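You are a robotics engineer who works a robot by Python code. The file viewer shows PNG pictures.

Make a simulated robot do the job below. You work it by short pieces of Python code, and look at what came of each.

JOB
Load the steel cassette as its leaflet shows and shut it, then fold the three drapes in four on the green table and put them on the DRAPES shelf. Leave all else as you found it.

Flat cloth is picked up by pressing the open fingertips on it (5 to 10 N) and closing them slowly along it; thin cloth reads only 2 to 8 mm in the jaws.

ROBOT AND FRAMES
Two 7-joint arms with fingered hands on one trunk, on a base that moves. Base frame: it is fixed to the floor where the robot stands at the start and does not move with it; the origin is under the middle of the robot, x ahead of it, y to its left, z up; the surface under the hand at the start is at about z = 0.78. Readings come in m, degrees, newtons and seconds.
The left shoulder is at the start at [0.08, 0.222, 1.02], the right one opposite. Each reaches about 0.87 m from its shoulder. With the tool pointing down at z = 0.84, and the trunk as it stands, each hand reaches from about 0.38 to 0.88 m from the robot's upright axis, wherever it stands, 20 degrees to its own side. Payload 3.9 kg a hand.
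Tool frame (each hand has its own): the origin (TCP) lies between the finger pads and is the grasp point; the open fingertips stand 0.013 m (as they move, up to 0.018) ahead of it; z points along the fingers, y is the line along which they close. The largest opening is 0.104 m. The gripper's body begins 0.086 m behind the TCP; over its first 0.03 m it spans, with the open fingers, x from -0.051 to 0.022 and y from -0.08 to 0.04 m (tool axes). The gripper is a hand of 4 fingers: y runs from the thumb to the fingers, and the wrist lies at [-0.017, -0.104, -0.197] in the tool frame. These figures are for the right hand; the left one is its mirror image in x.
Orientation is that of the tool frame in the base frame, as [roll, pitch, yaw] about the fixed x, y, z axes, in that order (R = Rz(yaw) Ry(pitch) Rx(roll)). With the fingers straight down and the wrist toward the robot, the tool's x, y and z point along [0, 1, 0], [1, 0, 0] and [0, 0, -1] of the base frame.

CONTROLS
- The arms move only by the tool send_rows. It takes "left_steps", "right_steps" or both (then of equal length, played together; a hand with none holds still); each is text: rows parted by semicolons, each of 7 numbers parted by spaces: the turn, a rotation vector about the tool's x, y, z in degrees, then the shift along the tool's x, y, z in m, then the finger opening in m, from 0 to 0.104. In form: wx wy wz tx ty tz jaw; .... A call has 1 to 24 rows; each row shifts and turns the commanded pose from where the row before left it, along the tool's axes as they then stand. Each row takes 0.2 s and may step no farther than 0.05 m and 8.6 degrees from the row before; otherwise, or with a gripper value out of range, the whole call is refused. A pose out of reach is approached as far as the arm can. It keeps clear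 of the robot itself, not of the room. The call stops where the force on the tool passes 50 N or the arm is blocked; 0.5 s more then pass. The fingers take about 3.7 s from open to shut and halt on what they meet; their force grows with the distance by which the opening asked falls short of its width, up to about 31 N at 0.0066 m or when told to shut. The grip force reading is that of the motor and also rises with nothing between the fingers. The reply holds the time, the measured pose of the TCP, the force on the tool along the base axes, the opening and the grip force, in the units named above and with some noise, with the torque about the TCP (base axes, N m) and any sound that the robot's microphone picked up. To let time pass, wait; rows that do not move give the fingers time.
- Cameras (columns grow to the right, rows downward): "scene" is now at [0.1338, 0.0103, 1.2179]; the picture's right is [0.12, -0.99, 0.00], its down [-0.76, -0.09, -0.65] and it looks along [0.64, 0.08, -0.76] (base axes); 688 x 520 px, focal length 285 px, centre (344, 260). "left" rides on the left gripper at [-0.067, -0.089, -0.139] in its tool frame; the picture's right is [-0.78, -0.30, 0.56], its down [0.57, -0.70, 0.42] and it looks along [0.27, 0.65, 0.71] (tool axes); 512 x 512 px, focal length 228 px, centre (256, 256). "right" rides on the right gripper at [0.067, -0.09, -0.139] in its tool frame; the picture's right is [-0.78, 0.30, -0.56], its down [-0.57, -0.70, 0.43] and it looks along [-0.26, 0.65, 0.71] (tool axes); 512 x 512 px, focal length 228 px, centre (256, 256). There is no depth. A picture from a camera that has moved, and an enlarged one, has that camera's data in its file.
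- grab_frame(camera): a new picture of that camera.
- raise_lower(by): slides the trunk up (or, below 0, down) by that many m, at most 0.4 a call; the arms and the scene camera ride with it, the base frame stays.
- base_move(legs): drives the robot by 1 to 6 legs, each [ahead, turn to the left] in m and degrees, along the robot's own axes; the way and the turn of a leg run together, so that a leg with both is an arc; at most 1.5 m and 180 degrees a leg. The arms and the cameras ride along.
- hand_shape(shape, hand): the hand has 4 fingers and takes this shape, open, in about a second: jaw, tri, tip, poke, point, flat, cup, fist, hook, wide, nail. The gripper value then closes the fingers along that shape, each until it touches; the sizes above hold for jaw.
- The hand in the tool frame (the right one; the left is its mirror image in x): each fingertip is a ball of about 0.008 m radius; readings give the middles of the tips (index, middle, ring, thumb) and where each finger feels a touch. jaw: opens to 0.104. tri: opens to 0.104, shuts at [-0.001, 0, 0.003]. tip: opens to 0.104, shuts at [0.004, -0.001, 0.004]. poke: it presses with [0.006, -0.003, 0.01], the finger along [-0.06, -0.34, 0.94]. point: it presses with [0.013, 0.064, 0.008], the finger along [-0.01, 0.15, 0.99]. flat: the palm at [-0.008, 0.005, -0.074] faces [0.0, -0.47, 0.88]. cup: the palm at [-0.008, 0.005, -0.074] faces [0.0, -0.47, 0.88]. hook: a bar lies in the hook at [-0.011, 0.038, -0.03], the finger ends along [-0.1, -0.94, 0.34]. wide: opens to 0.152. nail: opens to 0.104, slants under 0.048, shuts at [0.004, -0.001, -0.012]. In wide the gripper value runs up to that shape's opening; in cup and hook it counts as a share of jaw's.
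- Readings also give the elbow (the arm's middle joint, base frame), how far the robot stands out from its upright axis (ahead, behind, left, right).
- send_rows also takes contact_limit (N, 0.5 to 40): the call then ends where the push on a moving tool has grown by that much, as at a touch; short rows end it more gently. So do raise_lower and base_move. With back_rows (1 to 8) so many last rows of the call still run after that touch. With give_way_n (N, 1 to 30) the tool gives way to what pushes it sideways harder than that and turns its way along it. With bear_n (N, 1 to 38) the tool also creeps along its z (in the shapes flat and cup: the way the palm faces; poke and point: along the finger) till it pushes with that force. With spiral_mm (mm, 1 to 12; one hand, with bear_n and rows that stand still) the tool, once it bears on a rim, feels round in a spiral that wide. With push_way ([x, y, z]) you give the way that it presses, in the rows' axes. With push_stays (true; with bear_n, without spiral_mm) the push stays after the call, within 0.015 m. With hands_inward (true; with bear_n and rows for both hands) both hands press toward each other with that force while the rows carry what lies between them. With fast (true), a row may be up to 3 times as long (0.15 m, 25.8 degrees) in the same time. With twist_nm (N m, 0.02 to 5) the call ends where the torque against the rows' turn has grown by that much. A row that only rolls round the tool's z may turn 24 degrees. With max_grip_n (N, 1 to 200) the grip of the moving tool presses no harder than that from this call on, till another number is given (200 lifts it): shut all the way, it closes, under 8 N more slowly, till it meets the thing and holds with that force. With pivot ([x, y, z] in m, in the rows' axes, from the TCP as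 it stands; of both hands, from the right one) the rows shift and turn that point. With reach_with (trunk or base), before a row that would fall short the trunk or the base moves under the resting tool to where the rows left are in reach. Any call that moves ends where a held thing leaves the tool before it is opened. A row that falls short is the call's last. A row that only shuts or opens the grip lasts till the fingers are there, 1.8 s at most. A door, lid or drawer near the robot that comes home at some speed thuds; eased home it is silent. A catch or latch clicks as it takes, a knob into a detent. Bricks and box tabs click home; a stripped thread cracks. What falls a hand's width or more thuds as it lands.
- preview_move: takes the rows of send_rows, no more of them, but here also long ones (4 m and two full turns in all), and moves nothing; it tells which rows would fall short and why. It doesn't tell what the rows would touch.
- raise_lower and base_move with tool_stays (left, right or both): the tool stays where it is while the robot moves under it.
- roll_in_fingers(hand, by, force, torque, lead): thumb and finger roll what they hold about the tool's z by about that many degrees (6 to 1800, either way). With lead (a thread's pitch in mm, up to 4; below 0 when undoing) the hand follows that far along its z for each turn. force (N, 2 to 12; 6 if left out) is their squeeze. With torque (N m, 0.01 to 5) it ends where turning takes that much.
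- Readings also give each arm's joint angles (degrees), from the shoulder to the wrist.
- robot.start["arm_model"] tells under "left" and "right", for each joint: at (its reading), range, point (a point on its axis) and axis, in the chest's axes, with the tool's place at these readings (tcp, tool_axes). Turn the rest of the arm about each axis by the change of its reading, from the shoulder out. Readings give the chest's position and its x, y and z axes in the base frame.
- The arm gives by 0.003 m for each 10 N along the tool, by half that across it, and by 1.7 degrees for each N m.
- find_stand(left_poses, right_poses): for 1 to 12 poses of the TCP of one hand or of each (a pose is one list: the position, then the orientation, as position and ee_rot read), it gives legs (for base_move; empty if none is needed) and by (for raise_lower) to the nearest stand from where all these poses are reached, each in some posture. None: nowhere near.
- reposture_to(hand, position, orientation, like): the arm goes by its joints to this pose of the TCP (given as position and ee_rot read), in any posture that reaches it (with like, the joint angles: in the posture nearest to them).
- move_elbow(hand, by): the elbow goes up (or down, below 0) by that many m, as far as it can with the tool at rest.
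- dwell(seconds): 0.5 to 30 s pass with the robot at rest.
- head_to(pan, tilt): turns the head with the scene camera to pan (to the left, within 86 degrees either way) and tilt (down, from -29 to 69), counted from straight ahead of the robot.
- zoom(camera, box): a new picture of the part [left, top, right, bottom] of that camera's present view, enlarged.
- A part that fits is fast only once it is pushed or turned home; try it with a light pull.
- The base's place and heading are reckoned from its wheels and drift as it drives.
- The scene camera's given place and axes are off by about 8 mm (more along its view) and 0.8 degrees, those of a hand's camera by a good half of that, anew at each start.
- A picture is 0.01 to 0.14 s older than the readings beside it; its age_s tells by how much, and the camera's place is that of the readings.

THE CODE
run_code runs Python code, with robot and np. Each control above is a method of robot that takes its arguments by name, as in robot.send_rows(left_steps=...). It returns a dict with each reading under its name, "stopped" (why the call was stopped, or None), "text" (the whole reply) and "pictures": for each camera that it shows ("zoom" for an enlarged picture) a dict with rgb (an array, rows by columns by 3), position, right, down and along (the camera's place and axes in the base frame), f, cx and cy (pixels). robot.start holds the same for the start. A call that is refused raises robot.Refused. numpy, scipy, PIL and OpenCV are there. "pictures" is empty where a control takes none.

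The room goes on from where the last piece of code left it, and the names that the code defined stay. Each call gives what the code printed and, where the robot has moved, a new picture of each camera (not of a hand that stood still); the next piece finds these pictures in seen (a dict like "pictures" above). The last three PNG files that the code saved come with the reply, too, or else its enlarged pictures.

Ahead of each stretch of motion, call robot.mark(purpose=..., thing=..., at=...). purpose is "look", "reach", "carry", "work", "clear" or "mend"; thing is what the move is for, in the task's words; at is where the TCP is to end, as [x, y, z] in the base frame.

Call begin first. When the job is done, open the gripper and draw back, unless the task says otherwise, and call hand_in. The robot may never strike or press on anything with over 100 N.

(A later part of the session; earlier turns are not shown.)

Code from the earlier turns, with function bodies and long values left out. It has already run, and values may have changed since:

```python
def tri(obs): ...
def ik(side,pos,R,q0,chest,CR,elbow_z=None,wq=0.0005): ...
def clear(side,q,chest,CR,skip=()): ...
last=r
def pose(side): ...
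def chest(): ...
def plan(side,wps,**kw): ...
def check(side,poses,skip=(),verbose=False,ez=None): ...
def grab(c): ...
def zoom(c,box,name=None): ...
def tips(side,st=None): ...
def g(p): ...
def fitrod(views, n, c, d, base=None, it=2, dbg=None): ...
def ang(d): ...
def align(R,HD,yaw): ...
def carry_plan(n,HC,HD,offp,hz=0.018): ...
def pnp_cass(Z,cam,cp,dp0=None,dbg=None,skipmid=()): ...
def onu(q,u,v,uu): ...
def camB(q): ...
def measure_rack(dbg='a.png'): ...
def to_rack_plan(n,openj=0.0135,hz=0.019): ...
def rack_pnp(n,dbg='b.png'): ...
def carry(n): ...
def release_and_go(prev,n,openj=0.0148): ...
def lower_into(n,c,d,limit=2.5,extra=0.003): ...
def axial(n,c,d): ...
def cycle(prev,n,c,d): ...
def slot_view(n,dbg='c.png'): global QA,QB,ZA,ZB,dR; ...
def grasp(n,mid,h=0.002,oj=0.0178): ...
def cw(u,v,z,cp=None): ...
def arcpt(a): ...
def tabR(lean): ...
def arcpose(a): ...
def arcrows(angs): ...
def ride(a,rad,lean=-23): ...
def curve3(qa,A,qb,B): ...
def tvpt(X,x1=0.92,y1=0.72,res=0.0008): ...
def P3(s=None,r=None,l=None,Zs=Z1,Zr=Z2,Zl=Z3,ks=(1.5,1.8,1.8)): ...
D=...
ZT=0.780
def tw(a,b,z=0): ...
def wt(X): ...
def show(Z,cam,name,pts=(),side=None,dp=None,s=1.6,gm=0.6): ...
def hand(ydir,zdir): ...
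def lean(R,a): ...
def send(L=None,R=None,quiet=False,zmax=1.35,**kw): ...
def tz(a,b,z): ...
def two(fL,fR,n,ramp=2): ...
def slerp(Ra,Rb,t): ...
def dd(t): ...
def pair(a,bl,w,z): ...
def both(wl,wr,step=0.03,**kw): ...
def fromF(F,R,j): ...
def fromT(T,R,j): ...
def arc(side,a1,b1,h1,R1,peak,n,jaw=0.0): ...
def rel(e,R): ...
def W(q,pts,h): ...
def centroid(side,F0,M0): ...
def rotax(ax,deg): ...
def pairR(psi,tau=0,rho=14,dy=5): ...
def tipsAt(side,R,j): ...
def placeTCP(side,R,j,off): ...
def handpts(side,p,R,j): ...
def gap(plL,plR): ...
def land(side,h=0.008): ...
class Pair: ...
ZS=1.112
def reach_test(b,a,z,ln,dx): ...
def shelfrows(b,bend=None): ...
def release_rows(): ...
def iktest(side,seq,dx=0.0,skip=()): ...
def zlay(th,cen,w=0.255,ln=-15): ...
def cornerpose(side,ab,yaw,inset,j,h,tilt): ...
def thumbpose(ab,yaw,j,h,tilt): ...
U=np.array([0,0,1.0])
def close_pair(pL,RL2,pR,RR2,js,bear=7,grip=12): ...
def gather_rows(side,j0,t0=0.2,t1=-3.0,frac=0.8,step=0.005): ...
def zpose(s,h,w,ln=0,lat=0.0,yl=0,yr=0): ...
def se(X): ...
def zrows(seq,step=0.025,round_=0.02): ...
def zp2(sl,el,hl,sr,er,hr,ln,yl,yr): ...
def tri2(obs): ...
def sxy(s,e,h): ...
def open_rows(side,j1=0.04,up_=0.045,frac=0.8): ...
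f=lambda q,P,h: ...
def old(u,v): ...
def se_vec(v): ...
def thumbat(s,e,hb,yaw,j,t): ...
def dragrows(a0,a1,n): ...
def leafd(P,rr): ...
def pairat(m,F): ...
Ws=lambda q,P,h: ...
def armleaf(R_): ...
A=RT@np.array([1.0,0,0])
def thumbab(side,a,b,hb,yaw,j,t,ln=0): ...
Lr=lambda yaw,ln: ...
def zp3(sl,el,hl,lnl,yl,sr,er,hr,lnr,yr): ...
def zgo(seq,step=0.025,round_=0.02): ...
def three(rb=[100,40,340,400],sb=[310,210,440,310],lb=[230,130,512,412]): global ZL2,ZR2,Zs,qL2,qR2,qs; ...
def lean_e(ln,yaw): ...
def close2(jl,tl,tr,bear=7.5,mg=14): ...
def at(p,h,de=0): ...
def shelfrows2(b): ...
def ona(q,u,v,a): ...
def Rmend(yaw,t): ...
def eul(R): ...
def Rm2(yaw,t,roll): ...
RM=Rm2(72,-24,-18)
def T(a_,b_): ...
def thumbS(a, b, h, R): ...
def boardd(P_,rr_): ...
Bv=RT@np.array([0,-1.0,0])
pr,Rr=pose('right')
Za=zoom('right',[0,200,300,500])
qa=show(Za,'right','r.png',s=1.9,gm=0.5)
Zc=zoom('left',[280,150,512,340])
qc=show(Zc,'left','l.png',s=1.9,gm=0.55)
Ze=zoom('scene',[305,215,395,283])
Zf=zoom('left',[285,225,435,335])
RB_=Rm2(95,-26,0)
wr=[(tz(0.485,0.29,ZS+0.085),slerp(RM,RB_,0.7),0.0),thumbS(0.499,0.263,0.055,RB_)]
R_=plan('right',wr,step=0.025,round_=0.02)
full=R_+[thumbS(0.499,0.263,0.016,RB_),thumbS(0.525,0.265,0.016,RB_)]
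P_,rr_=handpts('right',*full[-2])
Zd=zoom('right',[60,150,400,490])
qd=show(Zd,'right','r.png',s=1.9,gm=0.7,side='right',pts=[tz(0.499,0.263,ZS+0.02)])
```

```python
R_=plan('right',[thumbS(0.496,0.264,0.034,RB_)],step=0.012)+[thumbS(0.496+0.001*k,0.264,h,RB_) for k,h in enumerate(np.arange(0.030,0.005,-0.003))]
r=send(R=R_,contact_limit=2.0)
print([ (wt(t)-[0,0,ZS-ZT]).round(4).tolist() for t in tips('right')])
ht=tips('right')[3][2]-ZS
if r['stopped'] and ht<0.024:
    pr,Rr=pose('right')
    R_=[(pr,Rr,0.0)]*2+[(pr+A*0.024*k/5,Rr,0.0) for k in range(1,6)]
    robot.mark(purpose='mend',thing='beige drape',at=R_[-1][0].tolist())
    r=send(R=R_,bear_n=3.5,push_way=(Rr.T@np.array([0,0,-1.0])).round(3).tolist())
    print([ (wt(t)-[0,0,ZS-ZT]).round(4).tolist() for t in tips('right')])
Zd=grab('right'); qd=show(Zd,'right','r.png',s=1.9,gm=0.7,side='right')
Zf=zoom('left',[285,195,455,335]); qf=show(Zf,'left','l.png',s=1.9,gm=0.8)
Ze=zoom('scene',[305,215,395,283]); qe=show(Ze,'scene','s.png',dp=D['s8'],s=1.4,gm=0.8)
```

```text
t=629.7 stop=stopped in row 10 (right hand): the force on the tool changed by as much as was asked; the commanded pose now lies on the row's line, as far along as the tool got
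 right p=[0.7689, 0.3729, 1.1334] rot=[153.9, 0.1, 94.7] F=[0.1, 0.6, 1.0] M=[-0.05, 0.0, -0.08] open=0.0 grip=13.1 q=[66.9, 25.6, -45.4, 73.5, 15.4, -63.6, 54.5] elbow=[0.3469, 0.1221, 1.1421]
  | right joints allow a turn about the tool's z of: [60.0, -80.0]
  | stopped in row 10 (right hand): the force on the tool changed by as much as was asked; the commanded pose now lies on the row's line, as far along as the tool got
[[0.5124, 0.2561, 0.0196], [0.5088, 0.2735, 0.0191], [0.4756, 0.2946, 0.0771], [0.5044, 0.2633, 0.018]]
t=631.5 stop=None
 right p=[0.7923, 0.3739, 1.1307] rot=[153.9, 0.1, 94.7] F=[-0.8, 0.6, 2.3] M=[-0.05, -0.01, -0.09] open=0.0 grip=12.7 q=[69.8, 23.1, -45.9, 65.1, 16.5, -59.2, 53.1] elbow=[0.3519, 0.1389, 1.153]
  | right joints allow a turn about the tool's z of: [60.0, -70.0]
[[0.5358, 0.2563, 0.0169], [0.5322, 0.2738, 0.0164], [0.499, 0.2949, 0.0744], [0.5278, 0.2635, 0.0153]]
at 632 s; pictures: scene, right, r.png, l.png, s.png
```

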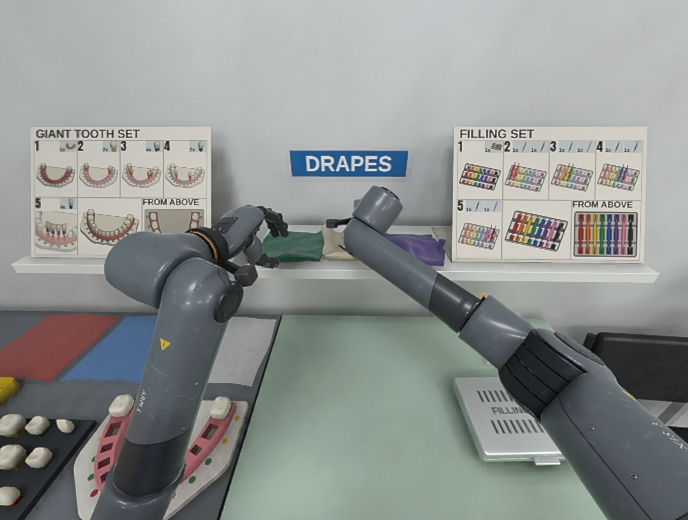

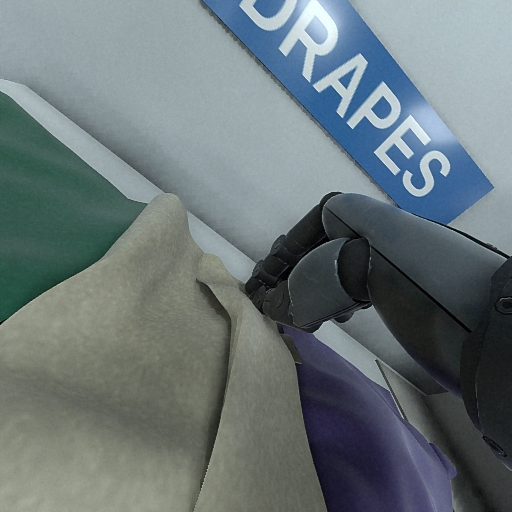

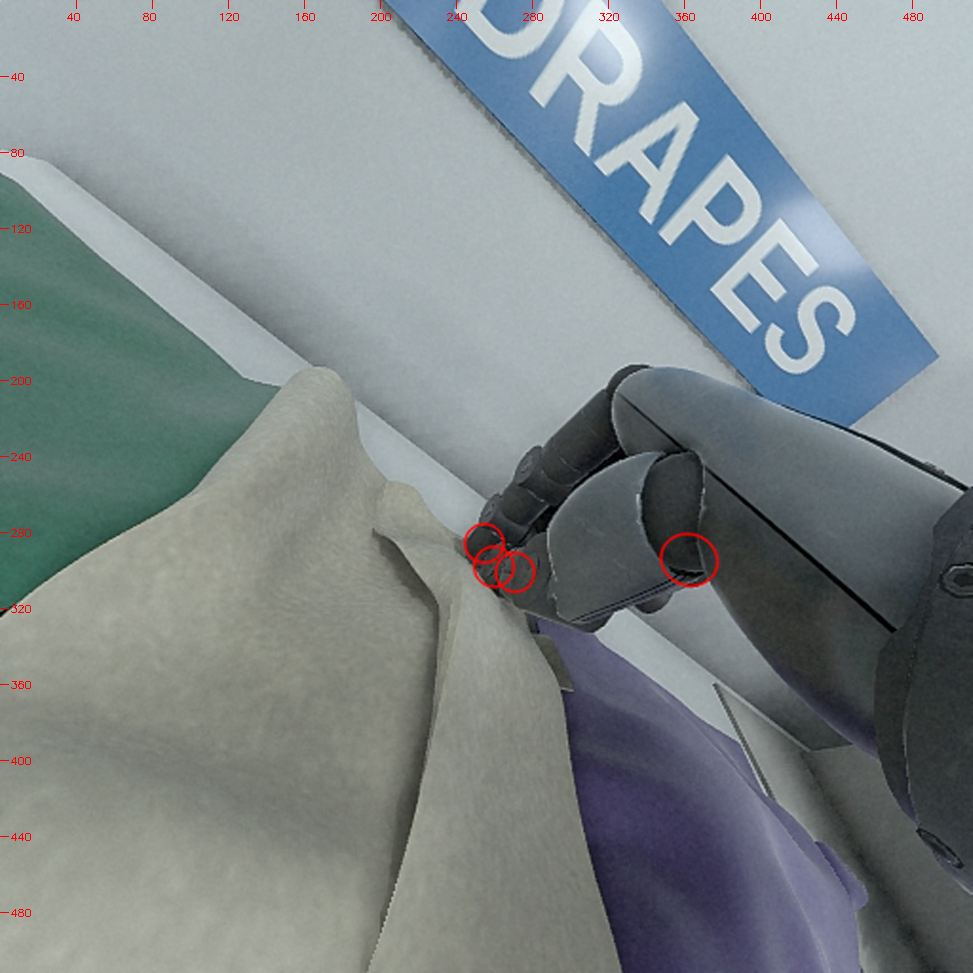

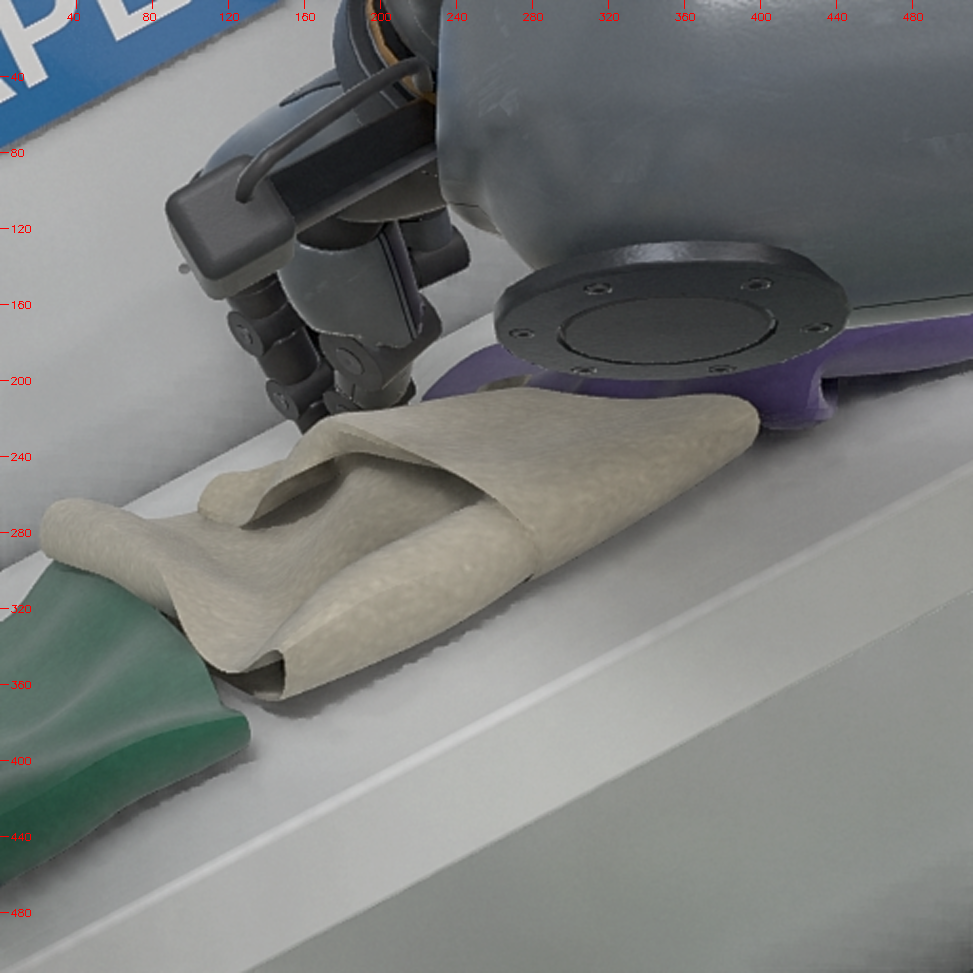

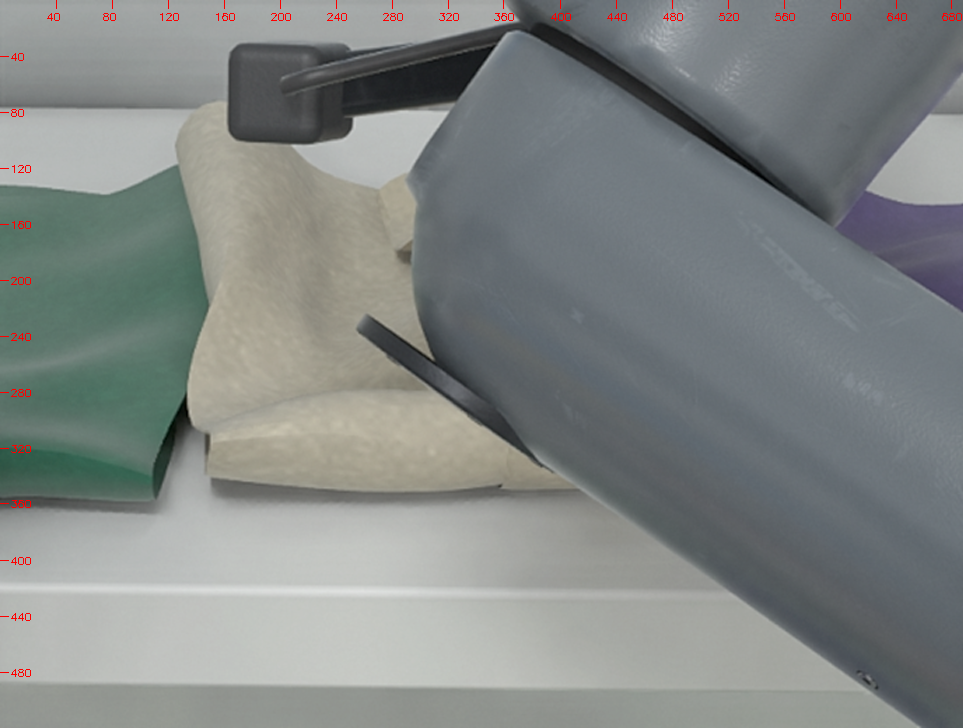

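```python
pr,Rr=pose('right')
R_=plan('right',[(pr+U*0.025,Rr,0.0),(tz(0.49,0.285,ZS+0.085),Rr,0.0),(tz(0.42,0.31,ZS+0.14),Rm2(100,-14,0),0.02)],step=0.025,round_=0.015)
print(gap([(*pose('left'),0.04)]*len(R_),R_).min(),armleaf(R_).min()); check('right',R_)
robot.mark(purpose='clear',thing='beige drape',at=R_[-1][0].tolist())
r=send(R=R_)
Zd=grab('right'); qd=show(Zd,'right','r.png',s=1.9,gm=0.7)
Zf=zoom('left',[285,195,455,335]); qf=show(Zf,'left','l.png',s=1.9,gm=0.8)
Ze=zoom('scene',[255,205,465,290]); qe=show(Ze,'scene','s.png',dp=D['s8'],s=1.6,gm=0.7)
```

```text
0.082 0.122
end q [ 73.  35. -32.  89.  39. -89.  40.] {'table': (0.312, 'elbow', 0), 'shelf': (0.043, 'hand', 0), 'shelf2': (0.232, 'cam', 0), 'wall': (0.047, 'hand', 0), 'cass': (0.287, 'elbow', 0), 'model': (0.43, 'cam', 0), 'leaflet': (0.103, 'hand', 9), 'leaflet2': (0.277, 'cam', 0)}
t=634.1 stop=None
 right p=[0.6856, 0.3204, 1.2508] rot=[166.0, -0.2, 100.4] F=[0.1, 0.3, -0.2] M=[-0.03, 0.01, -0.04] open=0.0209 grip=0.1 q=[72.8, 35.2, -31.8, 88.9, 39.1, -88.2, 40.0] elbow=[0.351, 0.0829, 1.1938]
  | right joints allow a turn about the tool's z of: [60.0, -90.0]
at 634 s; pictures: scene, right, r.png, l.png, s.png
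```

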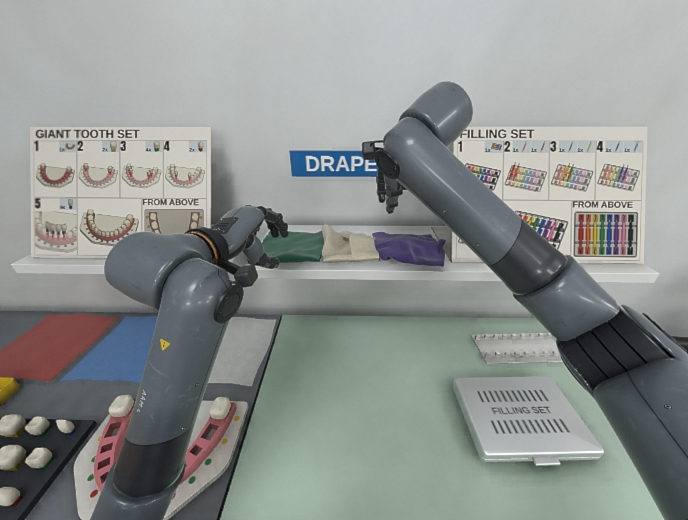

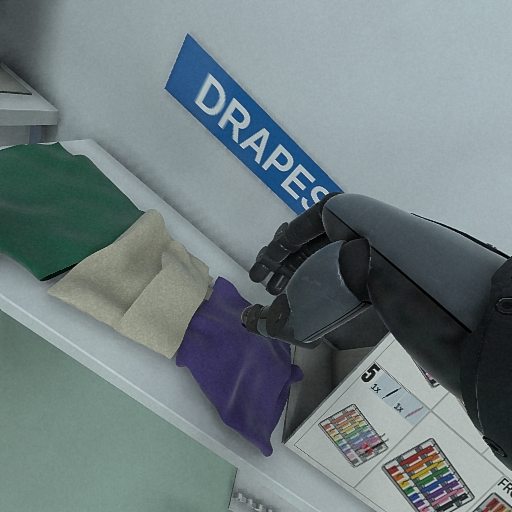

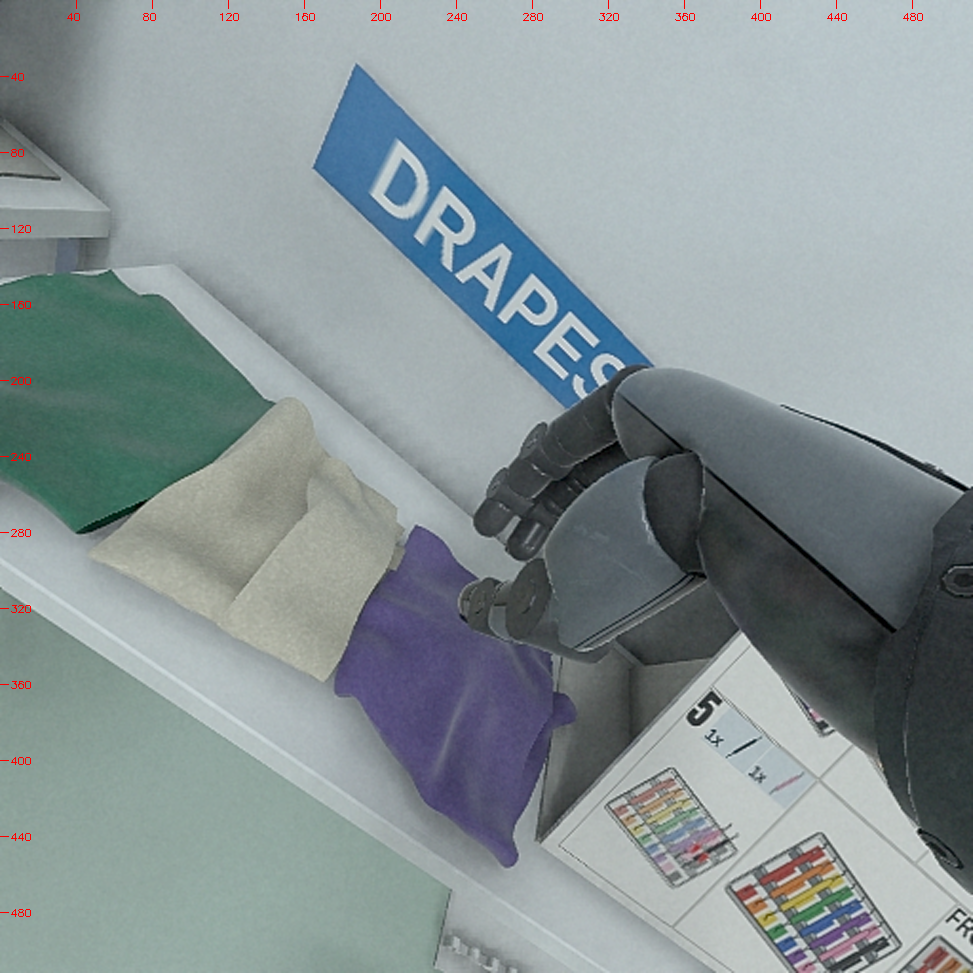

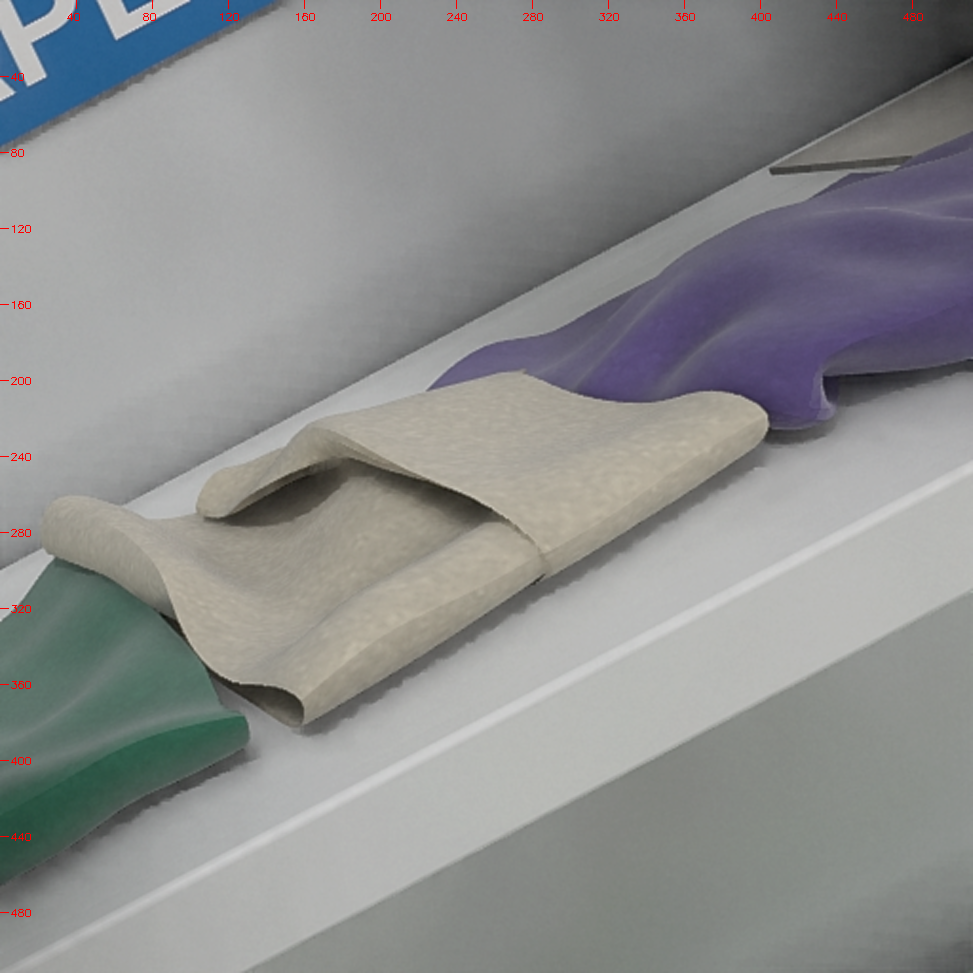

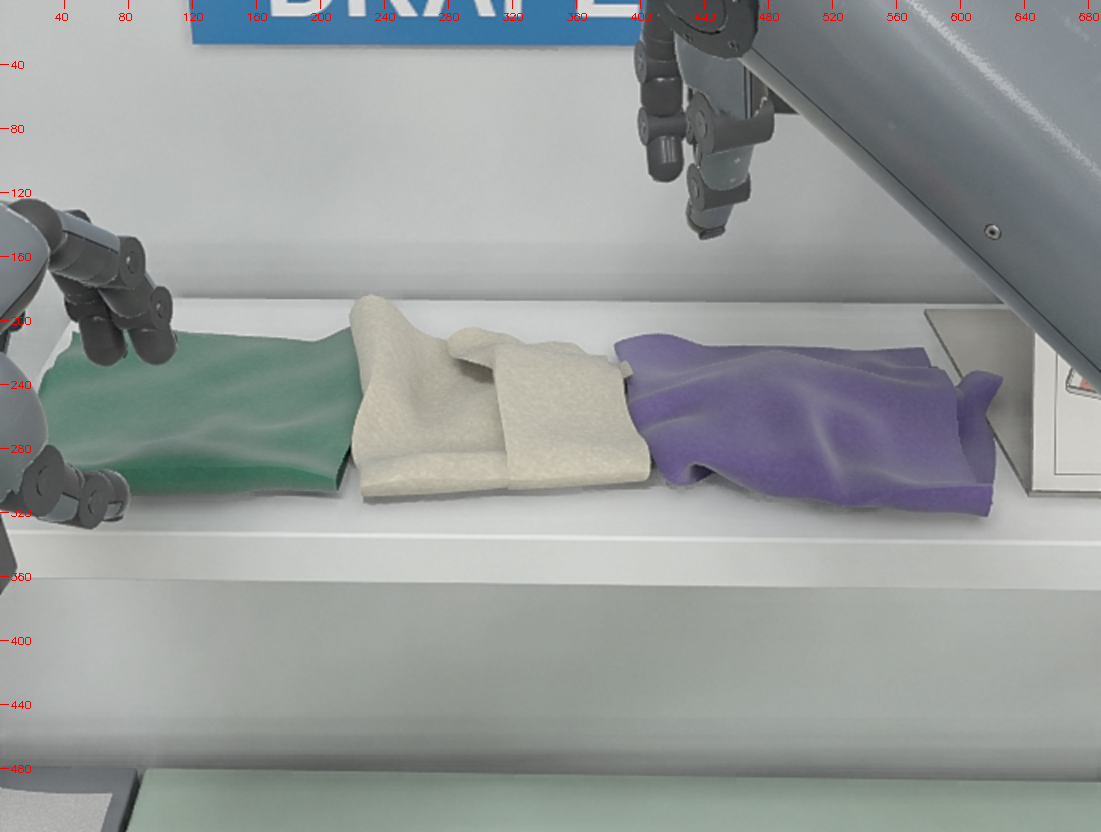

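```python
Za=zoom('right',[40,195,230,385]); qa=show(Za,'right','r.png',s=1.9,gm=0.8)
Zb=zoom('right',[160,260,360,470]); qb=show(Zb,'right','r2.png',s=1.9,gm=0.5)
Zg=zoom('right',[0,125,170,295]); qg=show(Zg,'right','r3.png',s=1.9,gm=0.5)
print('beige S',Ws(qe,np.array([(362,496),(648,480),(616,360),(372,300)])/1.6,0.006))
print('purple S',Ws(qe,np.array([(680,485),(990,515),(922,349),(1002,378),(617,345)])/1.6,0.006))
print('heights',T((qf,315/1.9,430/1.9),(qe,494/1.6,345/1.6)),T((qf,65/1.9,497/1.9),(qe,370/1.6,296/1.6)),T((qf,543/1.9,578/1.9),(qe,509/1.6,488/1.6)))
```

```text
beige S [[0.396, 0.175], [0.412, 0.299], [0.53, 0.293], [0.602, 0.164]]
purple S [[0.408, 0.312], [0.385, 0.439], [0.545, 0.45], [0.513, 0.481], [0.547, 0.294]]
heights ([0.497, 0.232, 0.026], [0.0029, 0.0029]) ([0.558, 0.168, 0.026], [0.002, 0.002]) ([0.417, 0.238, -0.004], [0.0019, 0.0019])
at 634 s; pictures: r.png, r2.png, r3.png
```

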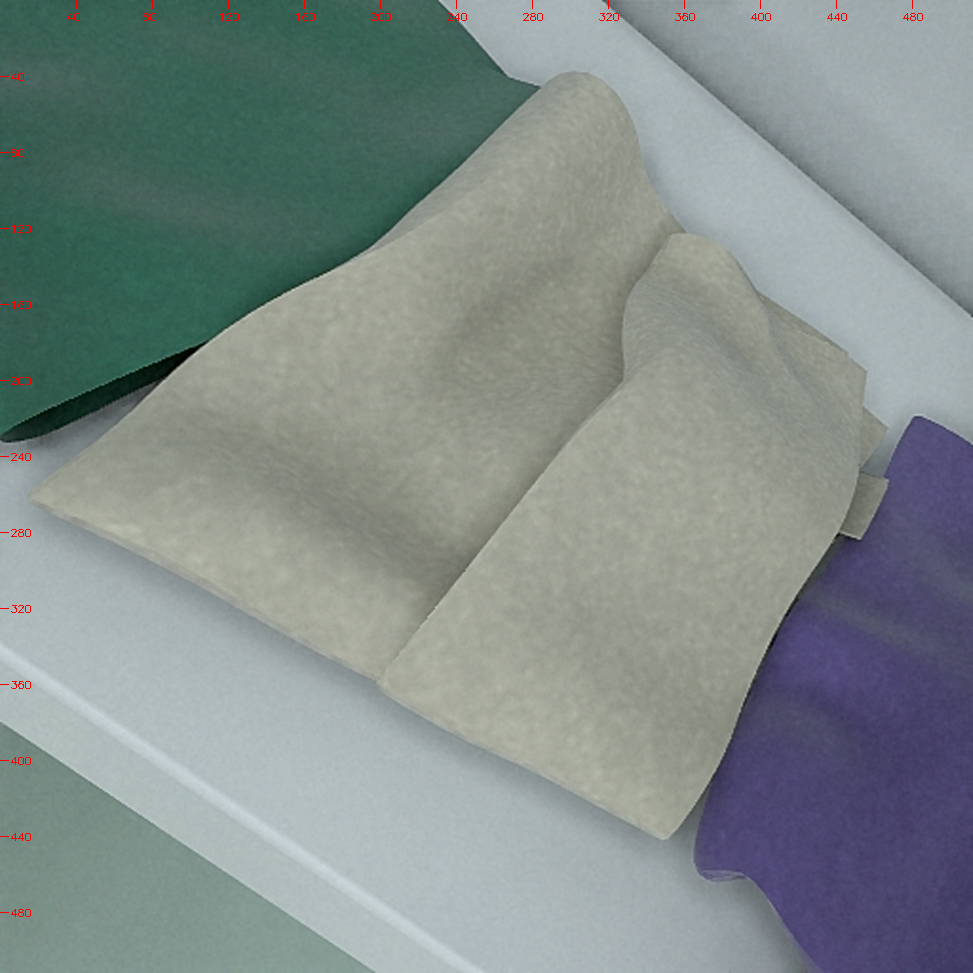

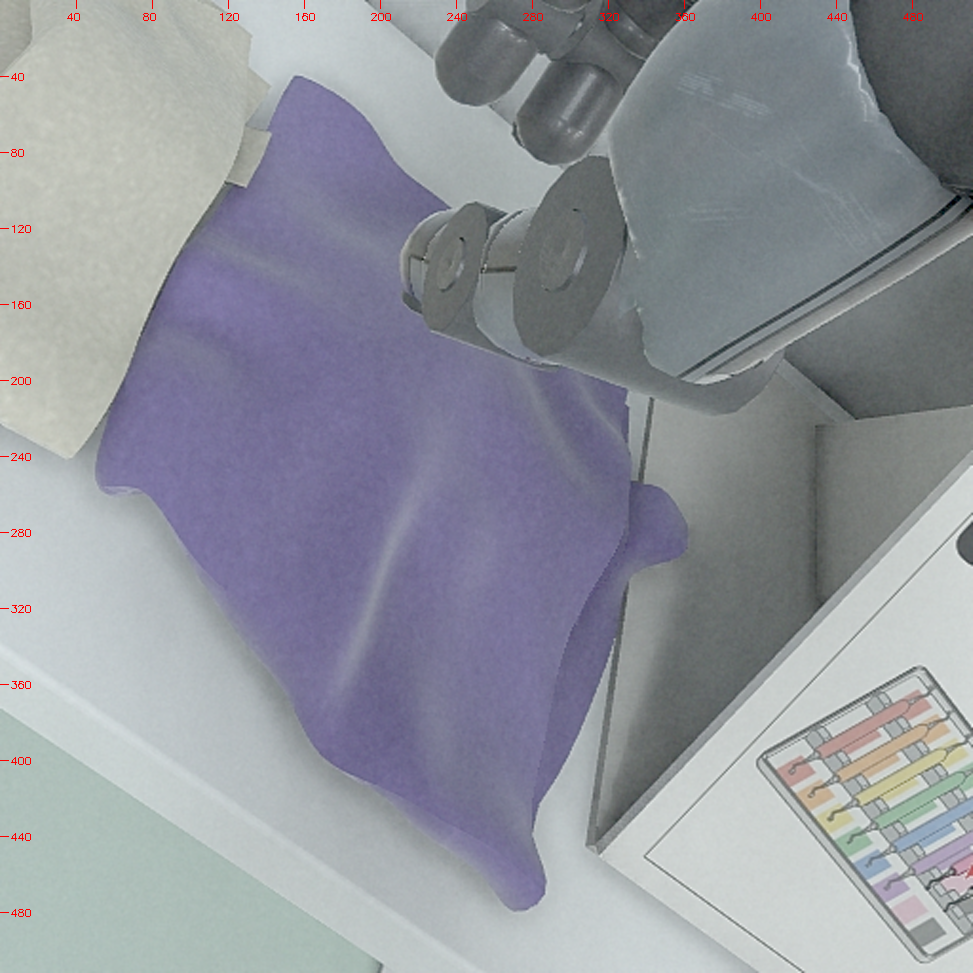

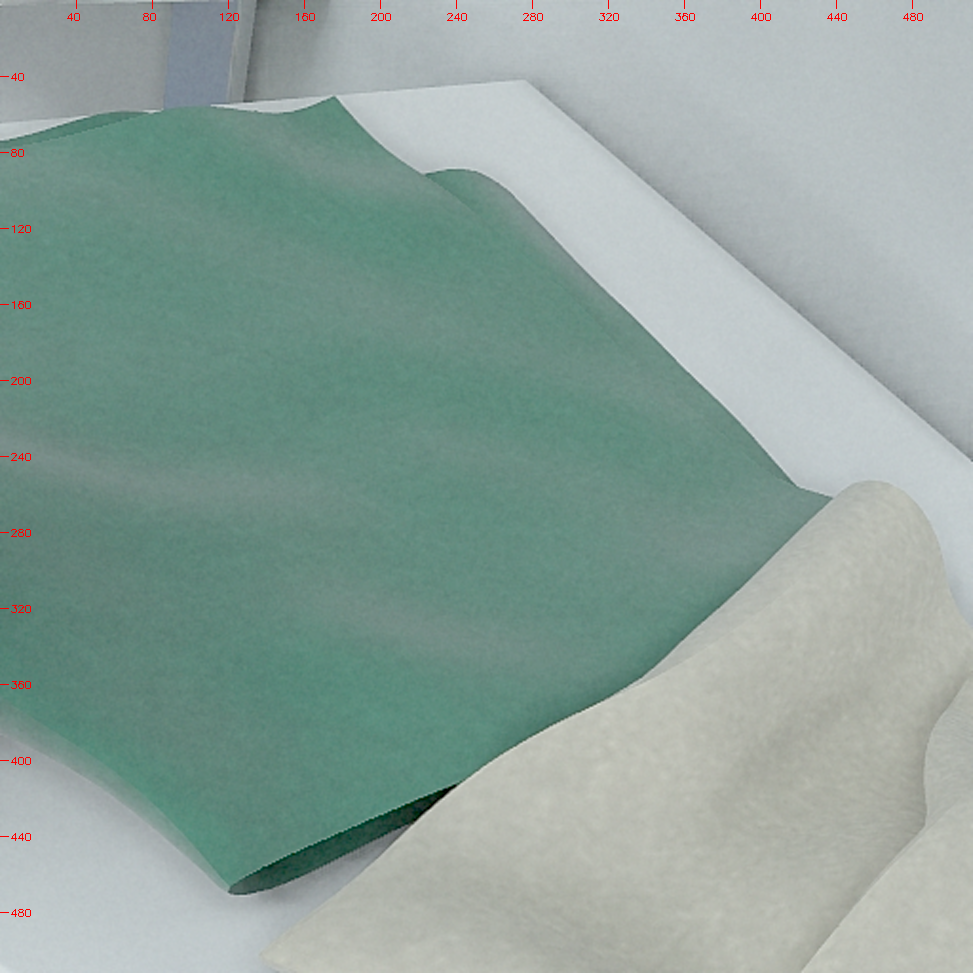

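```python
Zb=zoom('right',[265,325,325,395]); qb=show(Zb,'right','r.png',s=1.8,gm=0.45)
Ze=zoom('scene',[415,222,460,272]); qe2=show(Ze,'scene','s.png',dp=D['s8'],s=1.4,gm=0.5)
Zf=zoom('left',[430,170,512,250]); qf=show(Zf,'left','l.png',s=1.8,gm=0.45)
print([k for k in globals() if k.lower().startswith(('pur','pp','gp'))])
```

```text
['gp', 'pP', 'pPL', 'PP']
at 634 s; pictures: r.png, s.png, l.png
```

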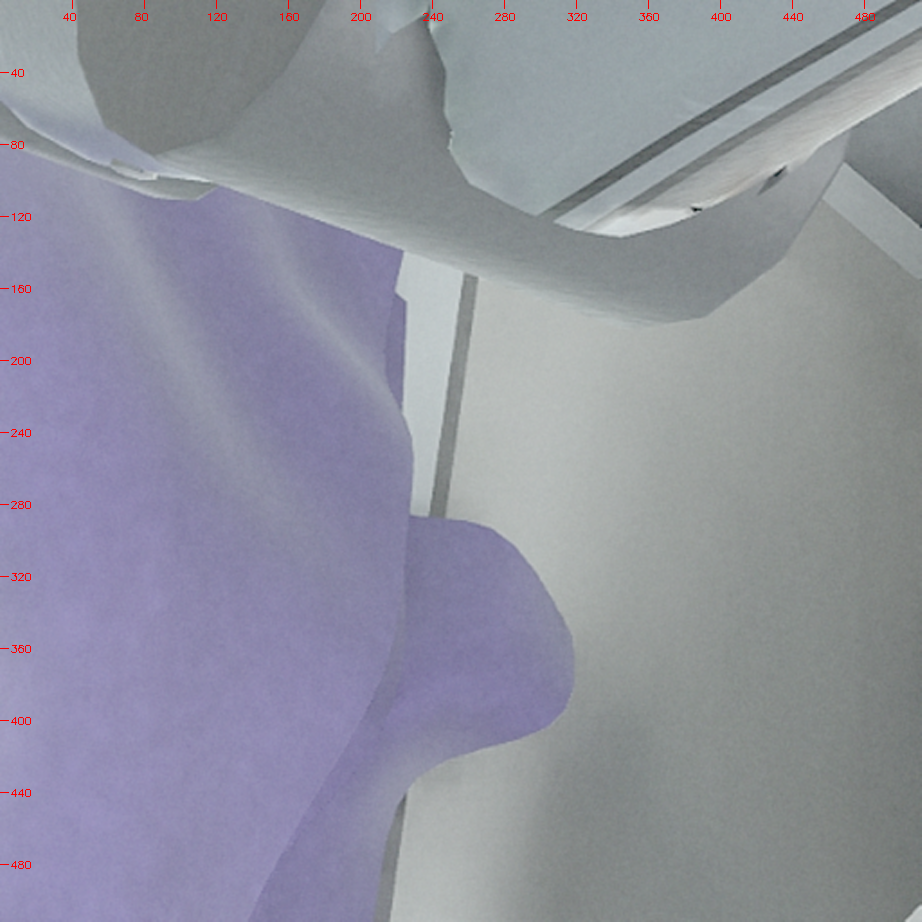

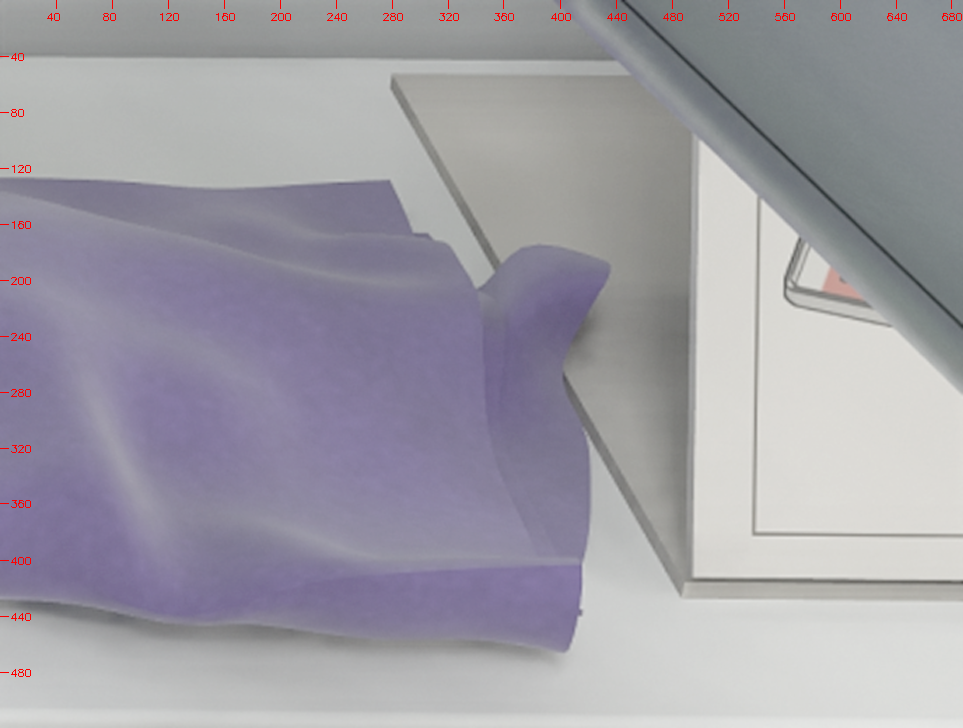

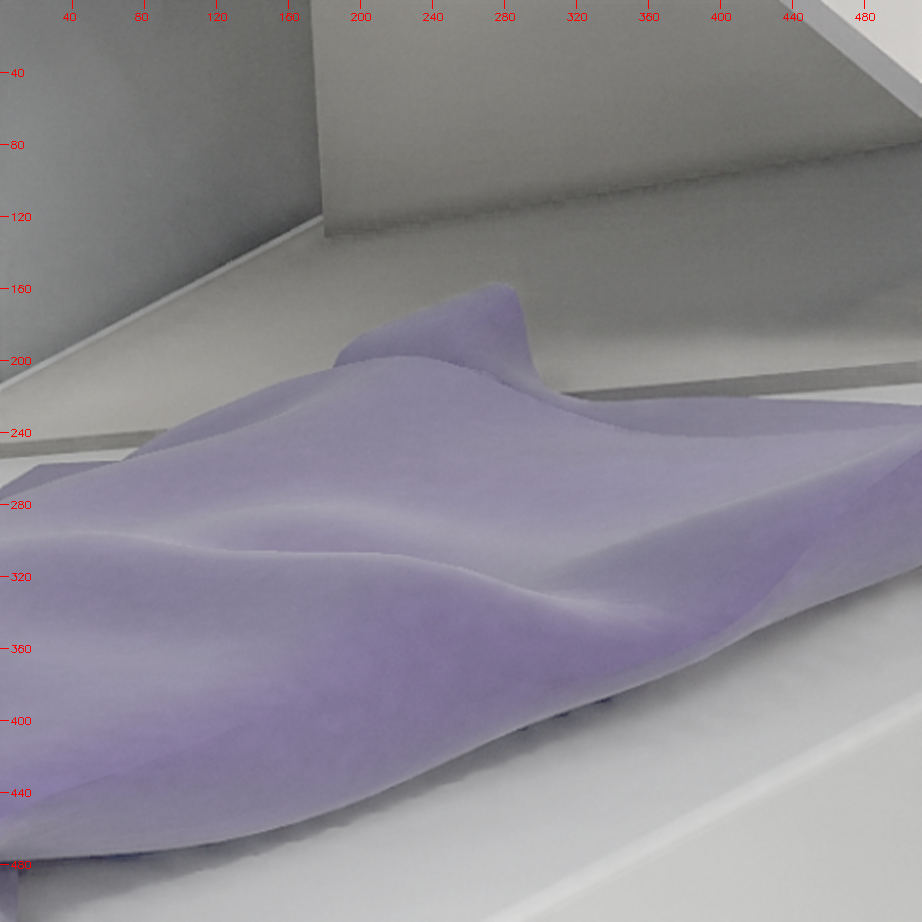

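```python
X=tri([(qb,570/1.8,690/1.8),(qe2,610/1.4,268/1.4),(qf,508/1.8,285/1.8)]); print((wt(X[0])-[0,0,ZS-ZT]).round(3),X[1])
print('R+S',T((qb,570/1.8,690/1.8),(qe2,610/1.4,268/1.4)))
for h in (0.004,0.012,0.02): print(h,Ws(qb,np.array([(412,515),(490,527),(545,590),(572,690),(405,795),(405,300),(405,600)])/1.8,h))
print('plate edge',Ws(qb,np.array([(465,275),(432,515),(380,915)])/1.8,0.0))
IDX=np.array([0.0075,0.0085,0.003])
def idxS(a,b,h,R): return (tz(a,b,ZS+h)-R@IDX,R,0.0)
ch,CR=chest()
for yaw,t,ro in ((90,-10,-35),(100,-10,-38),(80,-12,-32),(95,-15,-42),(110,-8,-42),(90,-18,-36)):
    R0_=Rm2(yaw,t,ro); out=[]
    for a_,b_ in ((0.492,0.462),(0.52,0.458)):
        x=idxS(a_,b_,0.014,R0_); P_,rr_=handpts('right',*x); d=boardd(P_,rr_); hb=P_[:,2]-ZS-rr_
        q,e,_=ik('right',x[0],x[1],np.array(last['right_joint angles'],float),ch,CR)
        cl=clear('right',q,ch,CR)
        out.append((d.min().round(3),int(d.argmin()),round(max(wt(p)[0]+r0 for p,r0 in zip(P_,rr_)),3),hb[[0,4,11,12,13,20]].round(3).tolist(),round(e,3),q.round(0).tolist(),cl['shelf']))
    print((yaw,t,ro)); [print('   ',o) for o in out]
```

```text
[0.495 0.476 0.01 ] [0.0018, 0.0043, 0.0037]
R+S ([0.487, 0.471, 0.018], [0.001, 0.001])
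0.004 [[0.504, 0.456], [0.509, 0.468], [0.507, 0.477], [0.498, 0.482], [0.473, 0.461], [0.529, 0.451], [0.494, 0.457]]
0.012 [[0.497, 0.45], [0.502, 0.461], [0.5, 0.47], [0.491, 0.475], [0.467, 0.455], [0.521, 0.444], [0.487, 0.451]]
0.02 [[0.489, 0.444], [0.495, 0.454], [0.493, 0.463], [0.484, 0.468], [0.461, 0.448], [0.513, 0.438], [0.48, 0.444]]
plate edge [[0.543, 0.462], [0.509, 0.462], [0.463, 0.463]]
(90, -10, -35)
    (np.float64(0.002), 10, np.float64(0.534), [0.002, 0.015, 0.006, 0.023, 0.039, 0.065], np.float64(0.0), [72.0, 38.0, -54.0, 70.0, 20.0, -86.0, 34.0], (0.033, 'hand'))
    (np.float64(0.019), 15, np.float64(0.562), [0.002, 0.015, 0.006, 0.023, 0.039, 0.065], np.float64(0.0), [76.0, 33.0, -56.0, 58.0, 21.0, -80.0, 33.0], (0.033, 'hand'))
(100, -10, -38)
    (np.float64(0.001), 10, np.float64(0.529), [0.002, 0.016, 0.007, 0.022, 0.037, 0.058], np.float64(0.0), [69.0, 42.0, -53.0, 77.0, 20.0, -80.0, 28.0], (0.033, 'hand'))
    (np.float64(0.013), 13, np.float64(0.557), [0.002, 0.016, 0.007, 0.022, 0.037, 0.058], np.float64(0.0), [72.0, 37.0, -54.0, 66.0, 21.0, -76.0, 26.0], (0.033, 'hand'))
(80, -12, -32)
    (np.float64(0.002), 10, np.float64(0.537), [0.003, 0.014, 0.005, 0.022, 0.038, 0.068], np.float64(0.0), [74.0, 34.0, -55.0, 64.0, 18.0, -90.0, 42.0], (0.034, 'hand'))
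    (np.float64(0.02), 15, np.float64(0.565), [0.003, 0.014, 0.005, 0.022, 0.038, 0.068], np.float64(0.0), [79.0, 29.0, -58.0, 51.0, 20.0, -84.0, 41.0], (0.034, 'hand'))
(95, -15, -42)
    (np.float64(0.006), 10, np.float64(0.529), [0.002, 0.017, 0.005, 0.018, 0.028, 0.039], np.float64(0.0), [69.0, 40.0, -57.0, 76.0, 12.0, -83.0, 35.0], (0.031, 'hand'))
    (np.float64(0.024), 13, np.float64(0.557), [0.002, 0.017, 0.005, 0.018, 0.028, 0.039], np.float64(0.0), [73.0, 36.0, -59.0, 65.0, 13.0, -78.0, 35.0], (0.031, 'cam'))
(110, -8, -42)
    (np.float64(0.002), 10, np.float64(0.526), [0.002, 0.017, 0.008, 0.023, 0.037, 0.052], np.float64(0.0), [67.0, 45.0, -52.0, 81.0, 22.0, -75.0, 19.0], (0.031, 'hand'))
    (np.float64(0.004), 13, np.float64(0.554), [0.002, 0.017, 0.008, 0.023, 0.037, 0.052], np.float64(0.0), [70.0, 41.0, -54.0, 71.0, 22.0, -71.0, 18.0], (0.031, 'hand'))
(90, -18, -36)
    (np.float64(0.001), 10, np.float64(0.528), [0.002, 0.015, 0.004, 0.017, 0.028, 0.047], np.float64(0.0), [68.0, 40.0, -55.0, 76.0, 12.0, -84.0, 41.0], (0.033, 'hand'))
    (np.float64(0.02), 15, np.float64(0.556), [0.002, 0.015, 0.004, 0.017, 0.028, 0.047], np.float64(0.0), [72.0, 36.0, -57.0, 65.0, 13.0, -79.0, 40.0], (0.033, 'hand'))
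at 634 s; pictures: none, as the robot has not moved
```

```python
for h in (0.005,0.015):
    print(h,'beige',Ws(qa,np.array([(850,353),(866,373),(887,430),(888,480),(862,538),(668,838),(30,497),(580,75)])/1.9,h))
print('beige tab',T((qa,888/1.9,480/1.9),(qe,629/1.6,362/1.6)),T((qa,862/1.9,538/1.9),(qe,633/1.6,376/1.6)))
print('green',Ws(qg,np.array([(335,97),(430,175),(470,170),(200,107),(130,112),(797,486),(232,890)])/1.9,0.006))
Zs=zoom('scene',[310,220,390,272]); qs=show(Zs,'scene','s.png',dp=D['s8'],s=1.4,gm=0.8)
Zr=zoom('right',[180,250,235,315]); qr=show(Zr,'right','r.png',s=1.8,gm=0.8)
```

```text
0.005 beige [[0.552, 0.265], [0.55, 0.273], [0.537, 0.288], [0.522, 0.296], [0.499, 0.299], [0.408, 0.3], [0.391, 0.174], [0.57, 0.151]]
0.015 beige [[0.541, 0.265], [0.539, 0.272], [0.526, 0.287], [0.512, 0.295], [0.491, 0.298], [0.403, 0.299], [0.387, 0.178], [0.559, 0.156]]
beige tab ([0.515, 0.296, 0.012], [0.0012, 0.0012]) ([0.488, 0.297, 0.018], [0.0, 0.0])
green [[0.551, 0.008], [0.551, 0.034], [0.561, 0.034], [0.521, 0.007], [0.507, 0.007], [0.549, 0.143], [0.396, 0.163]]
at 634 s; pictures: s.png, r.png
```

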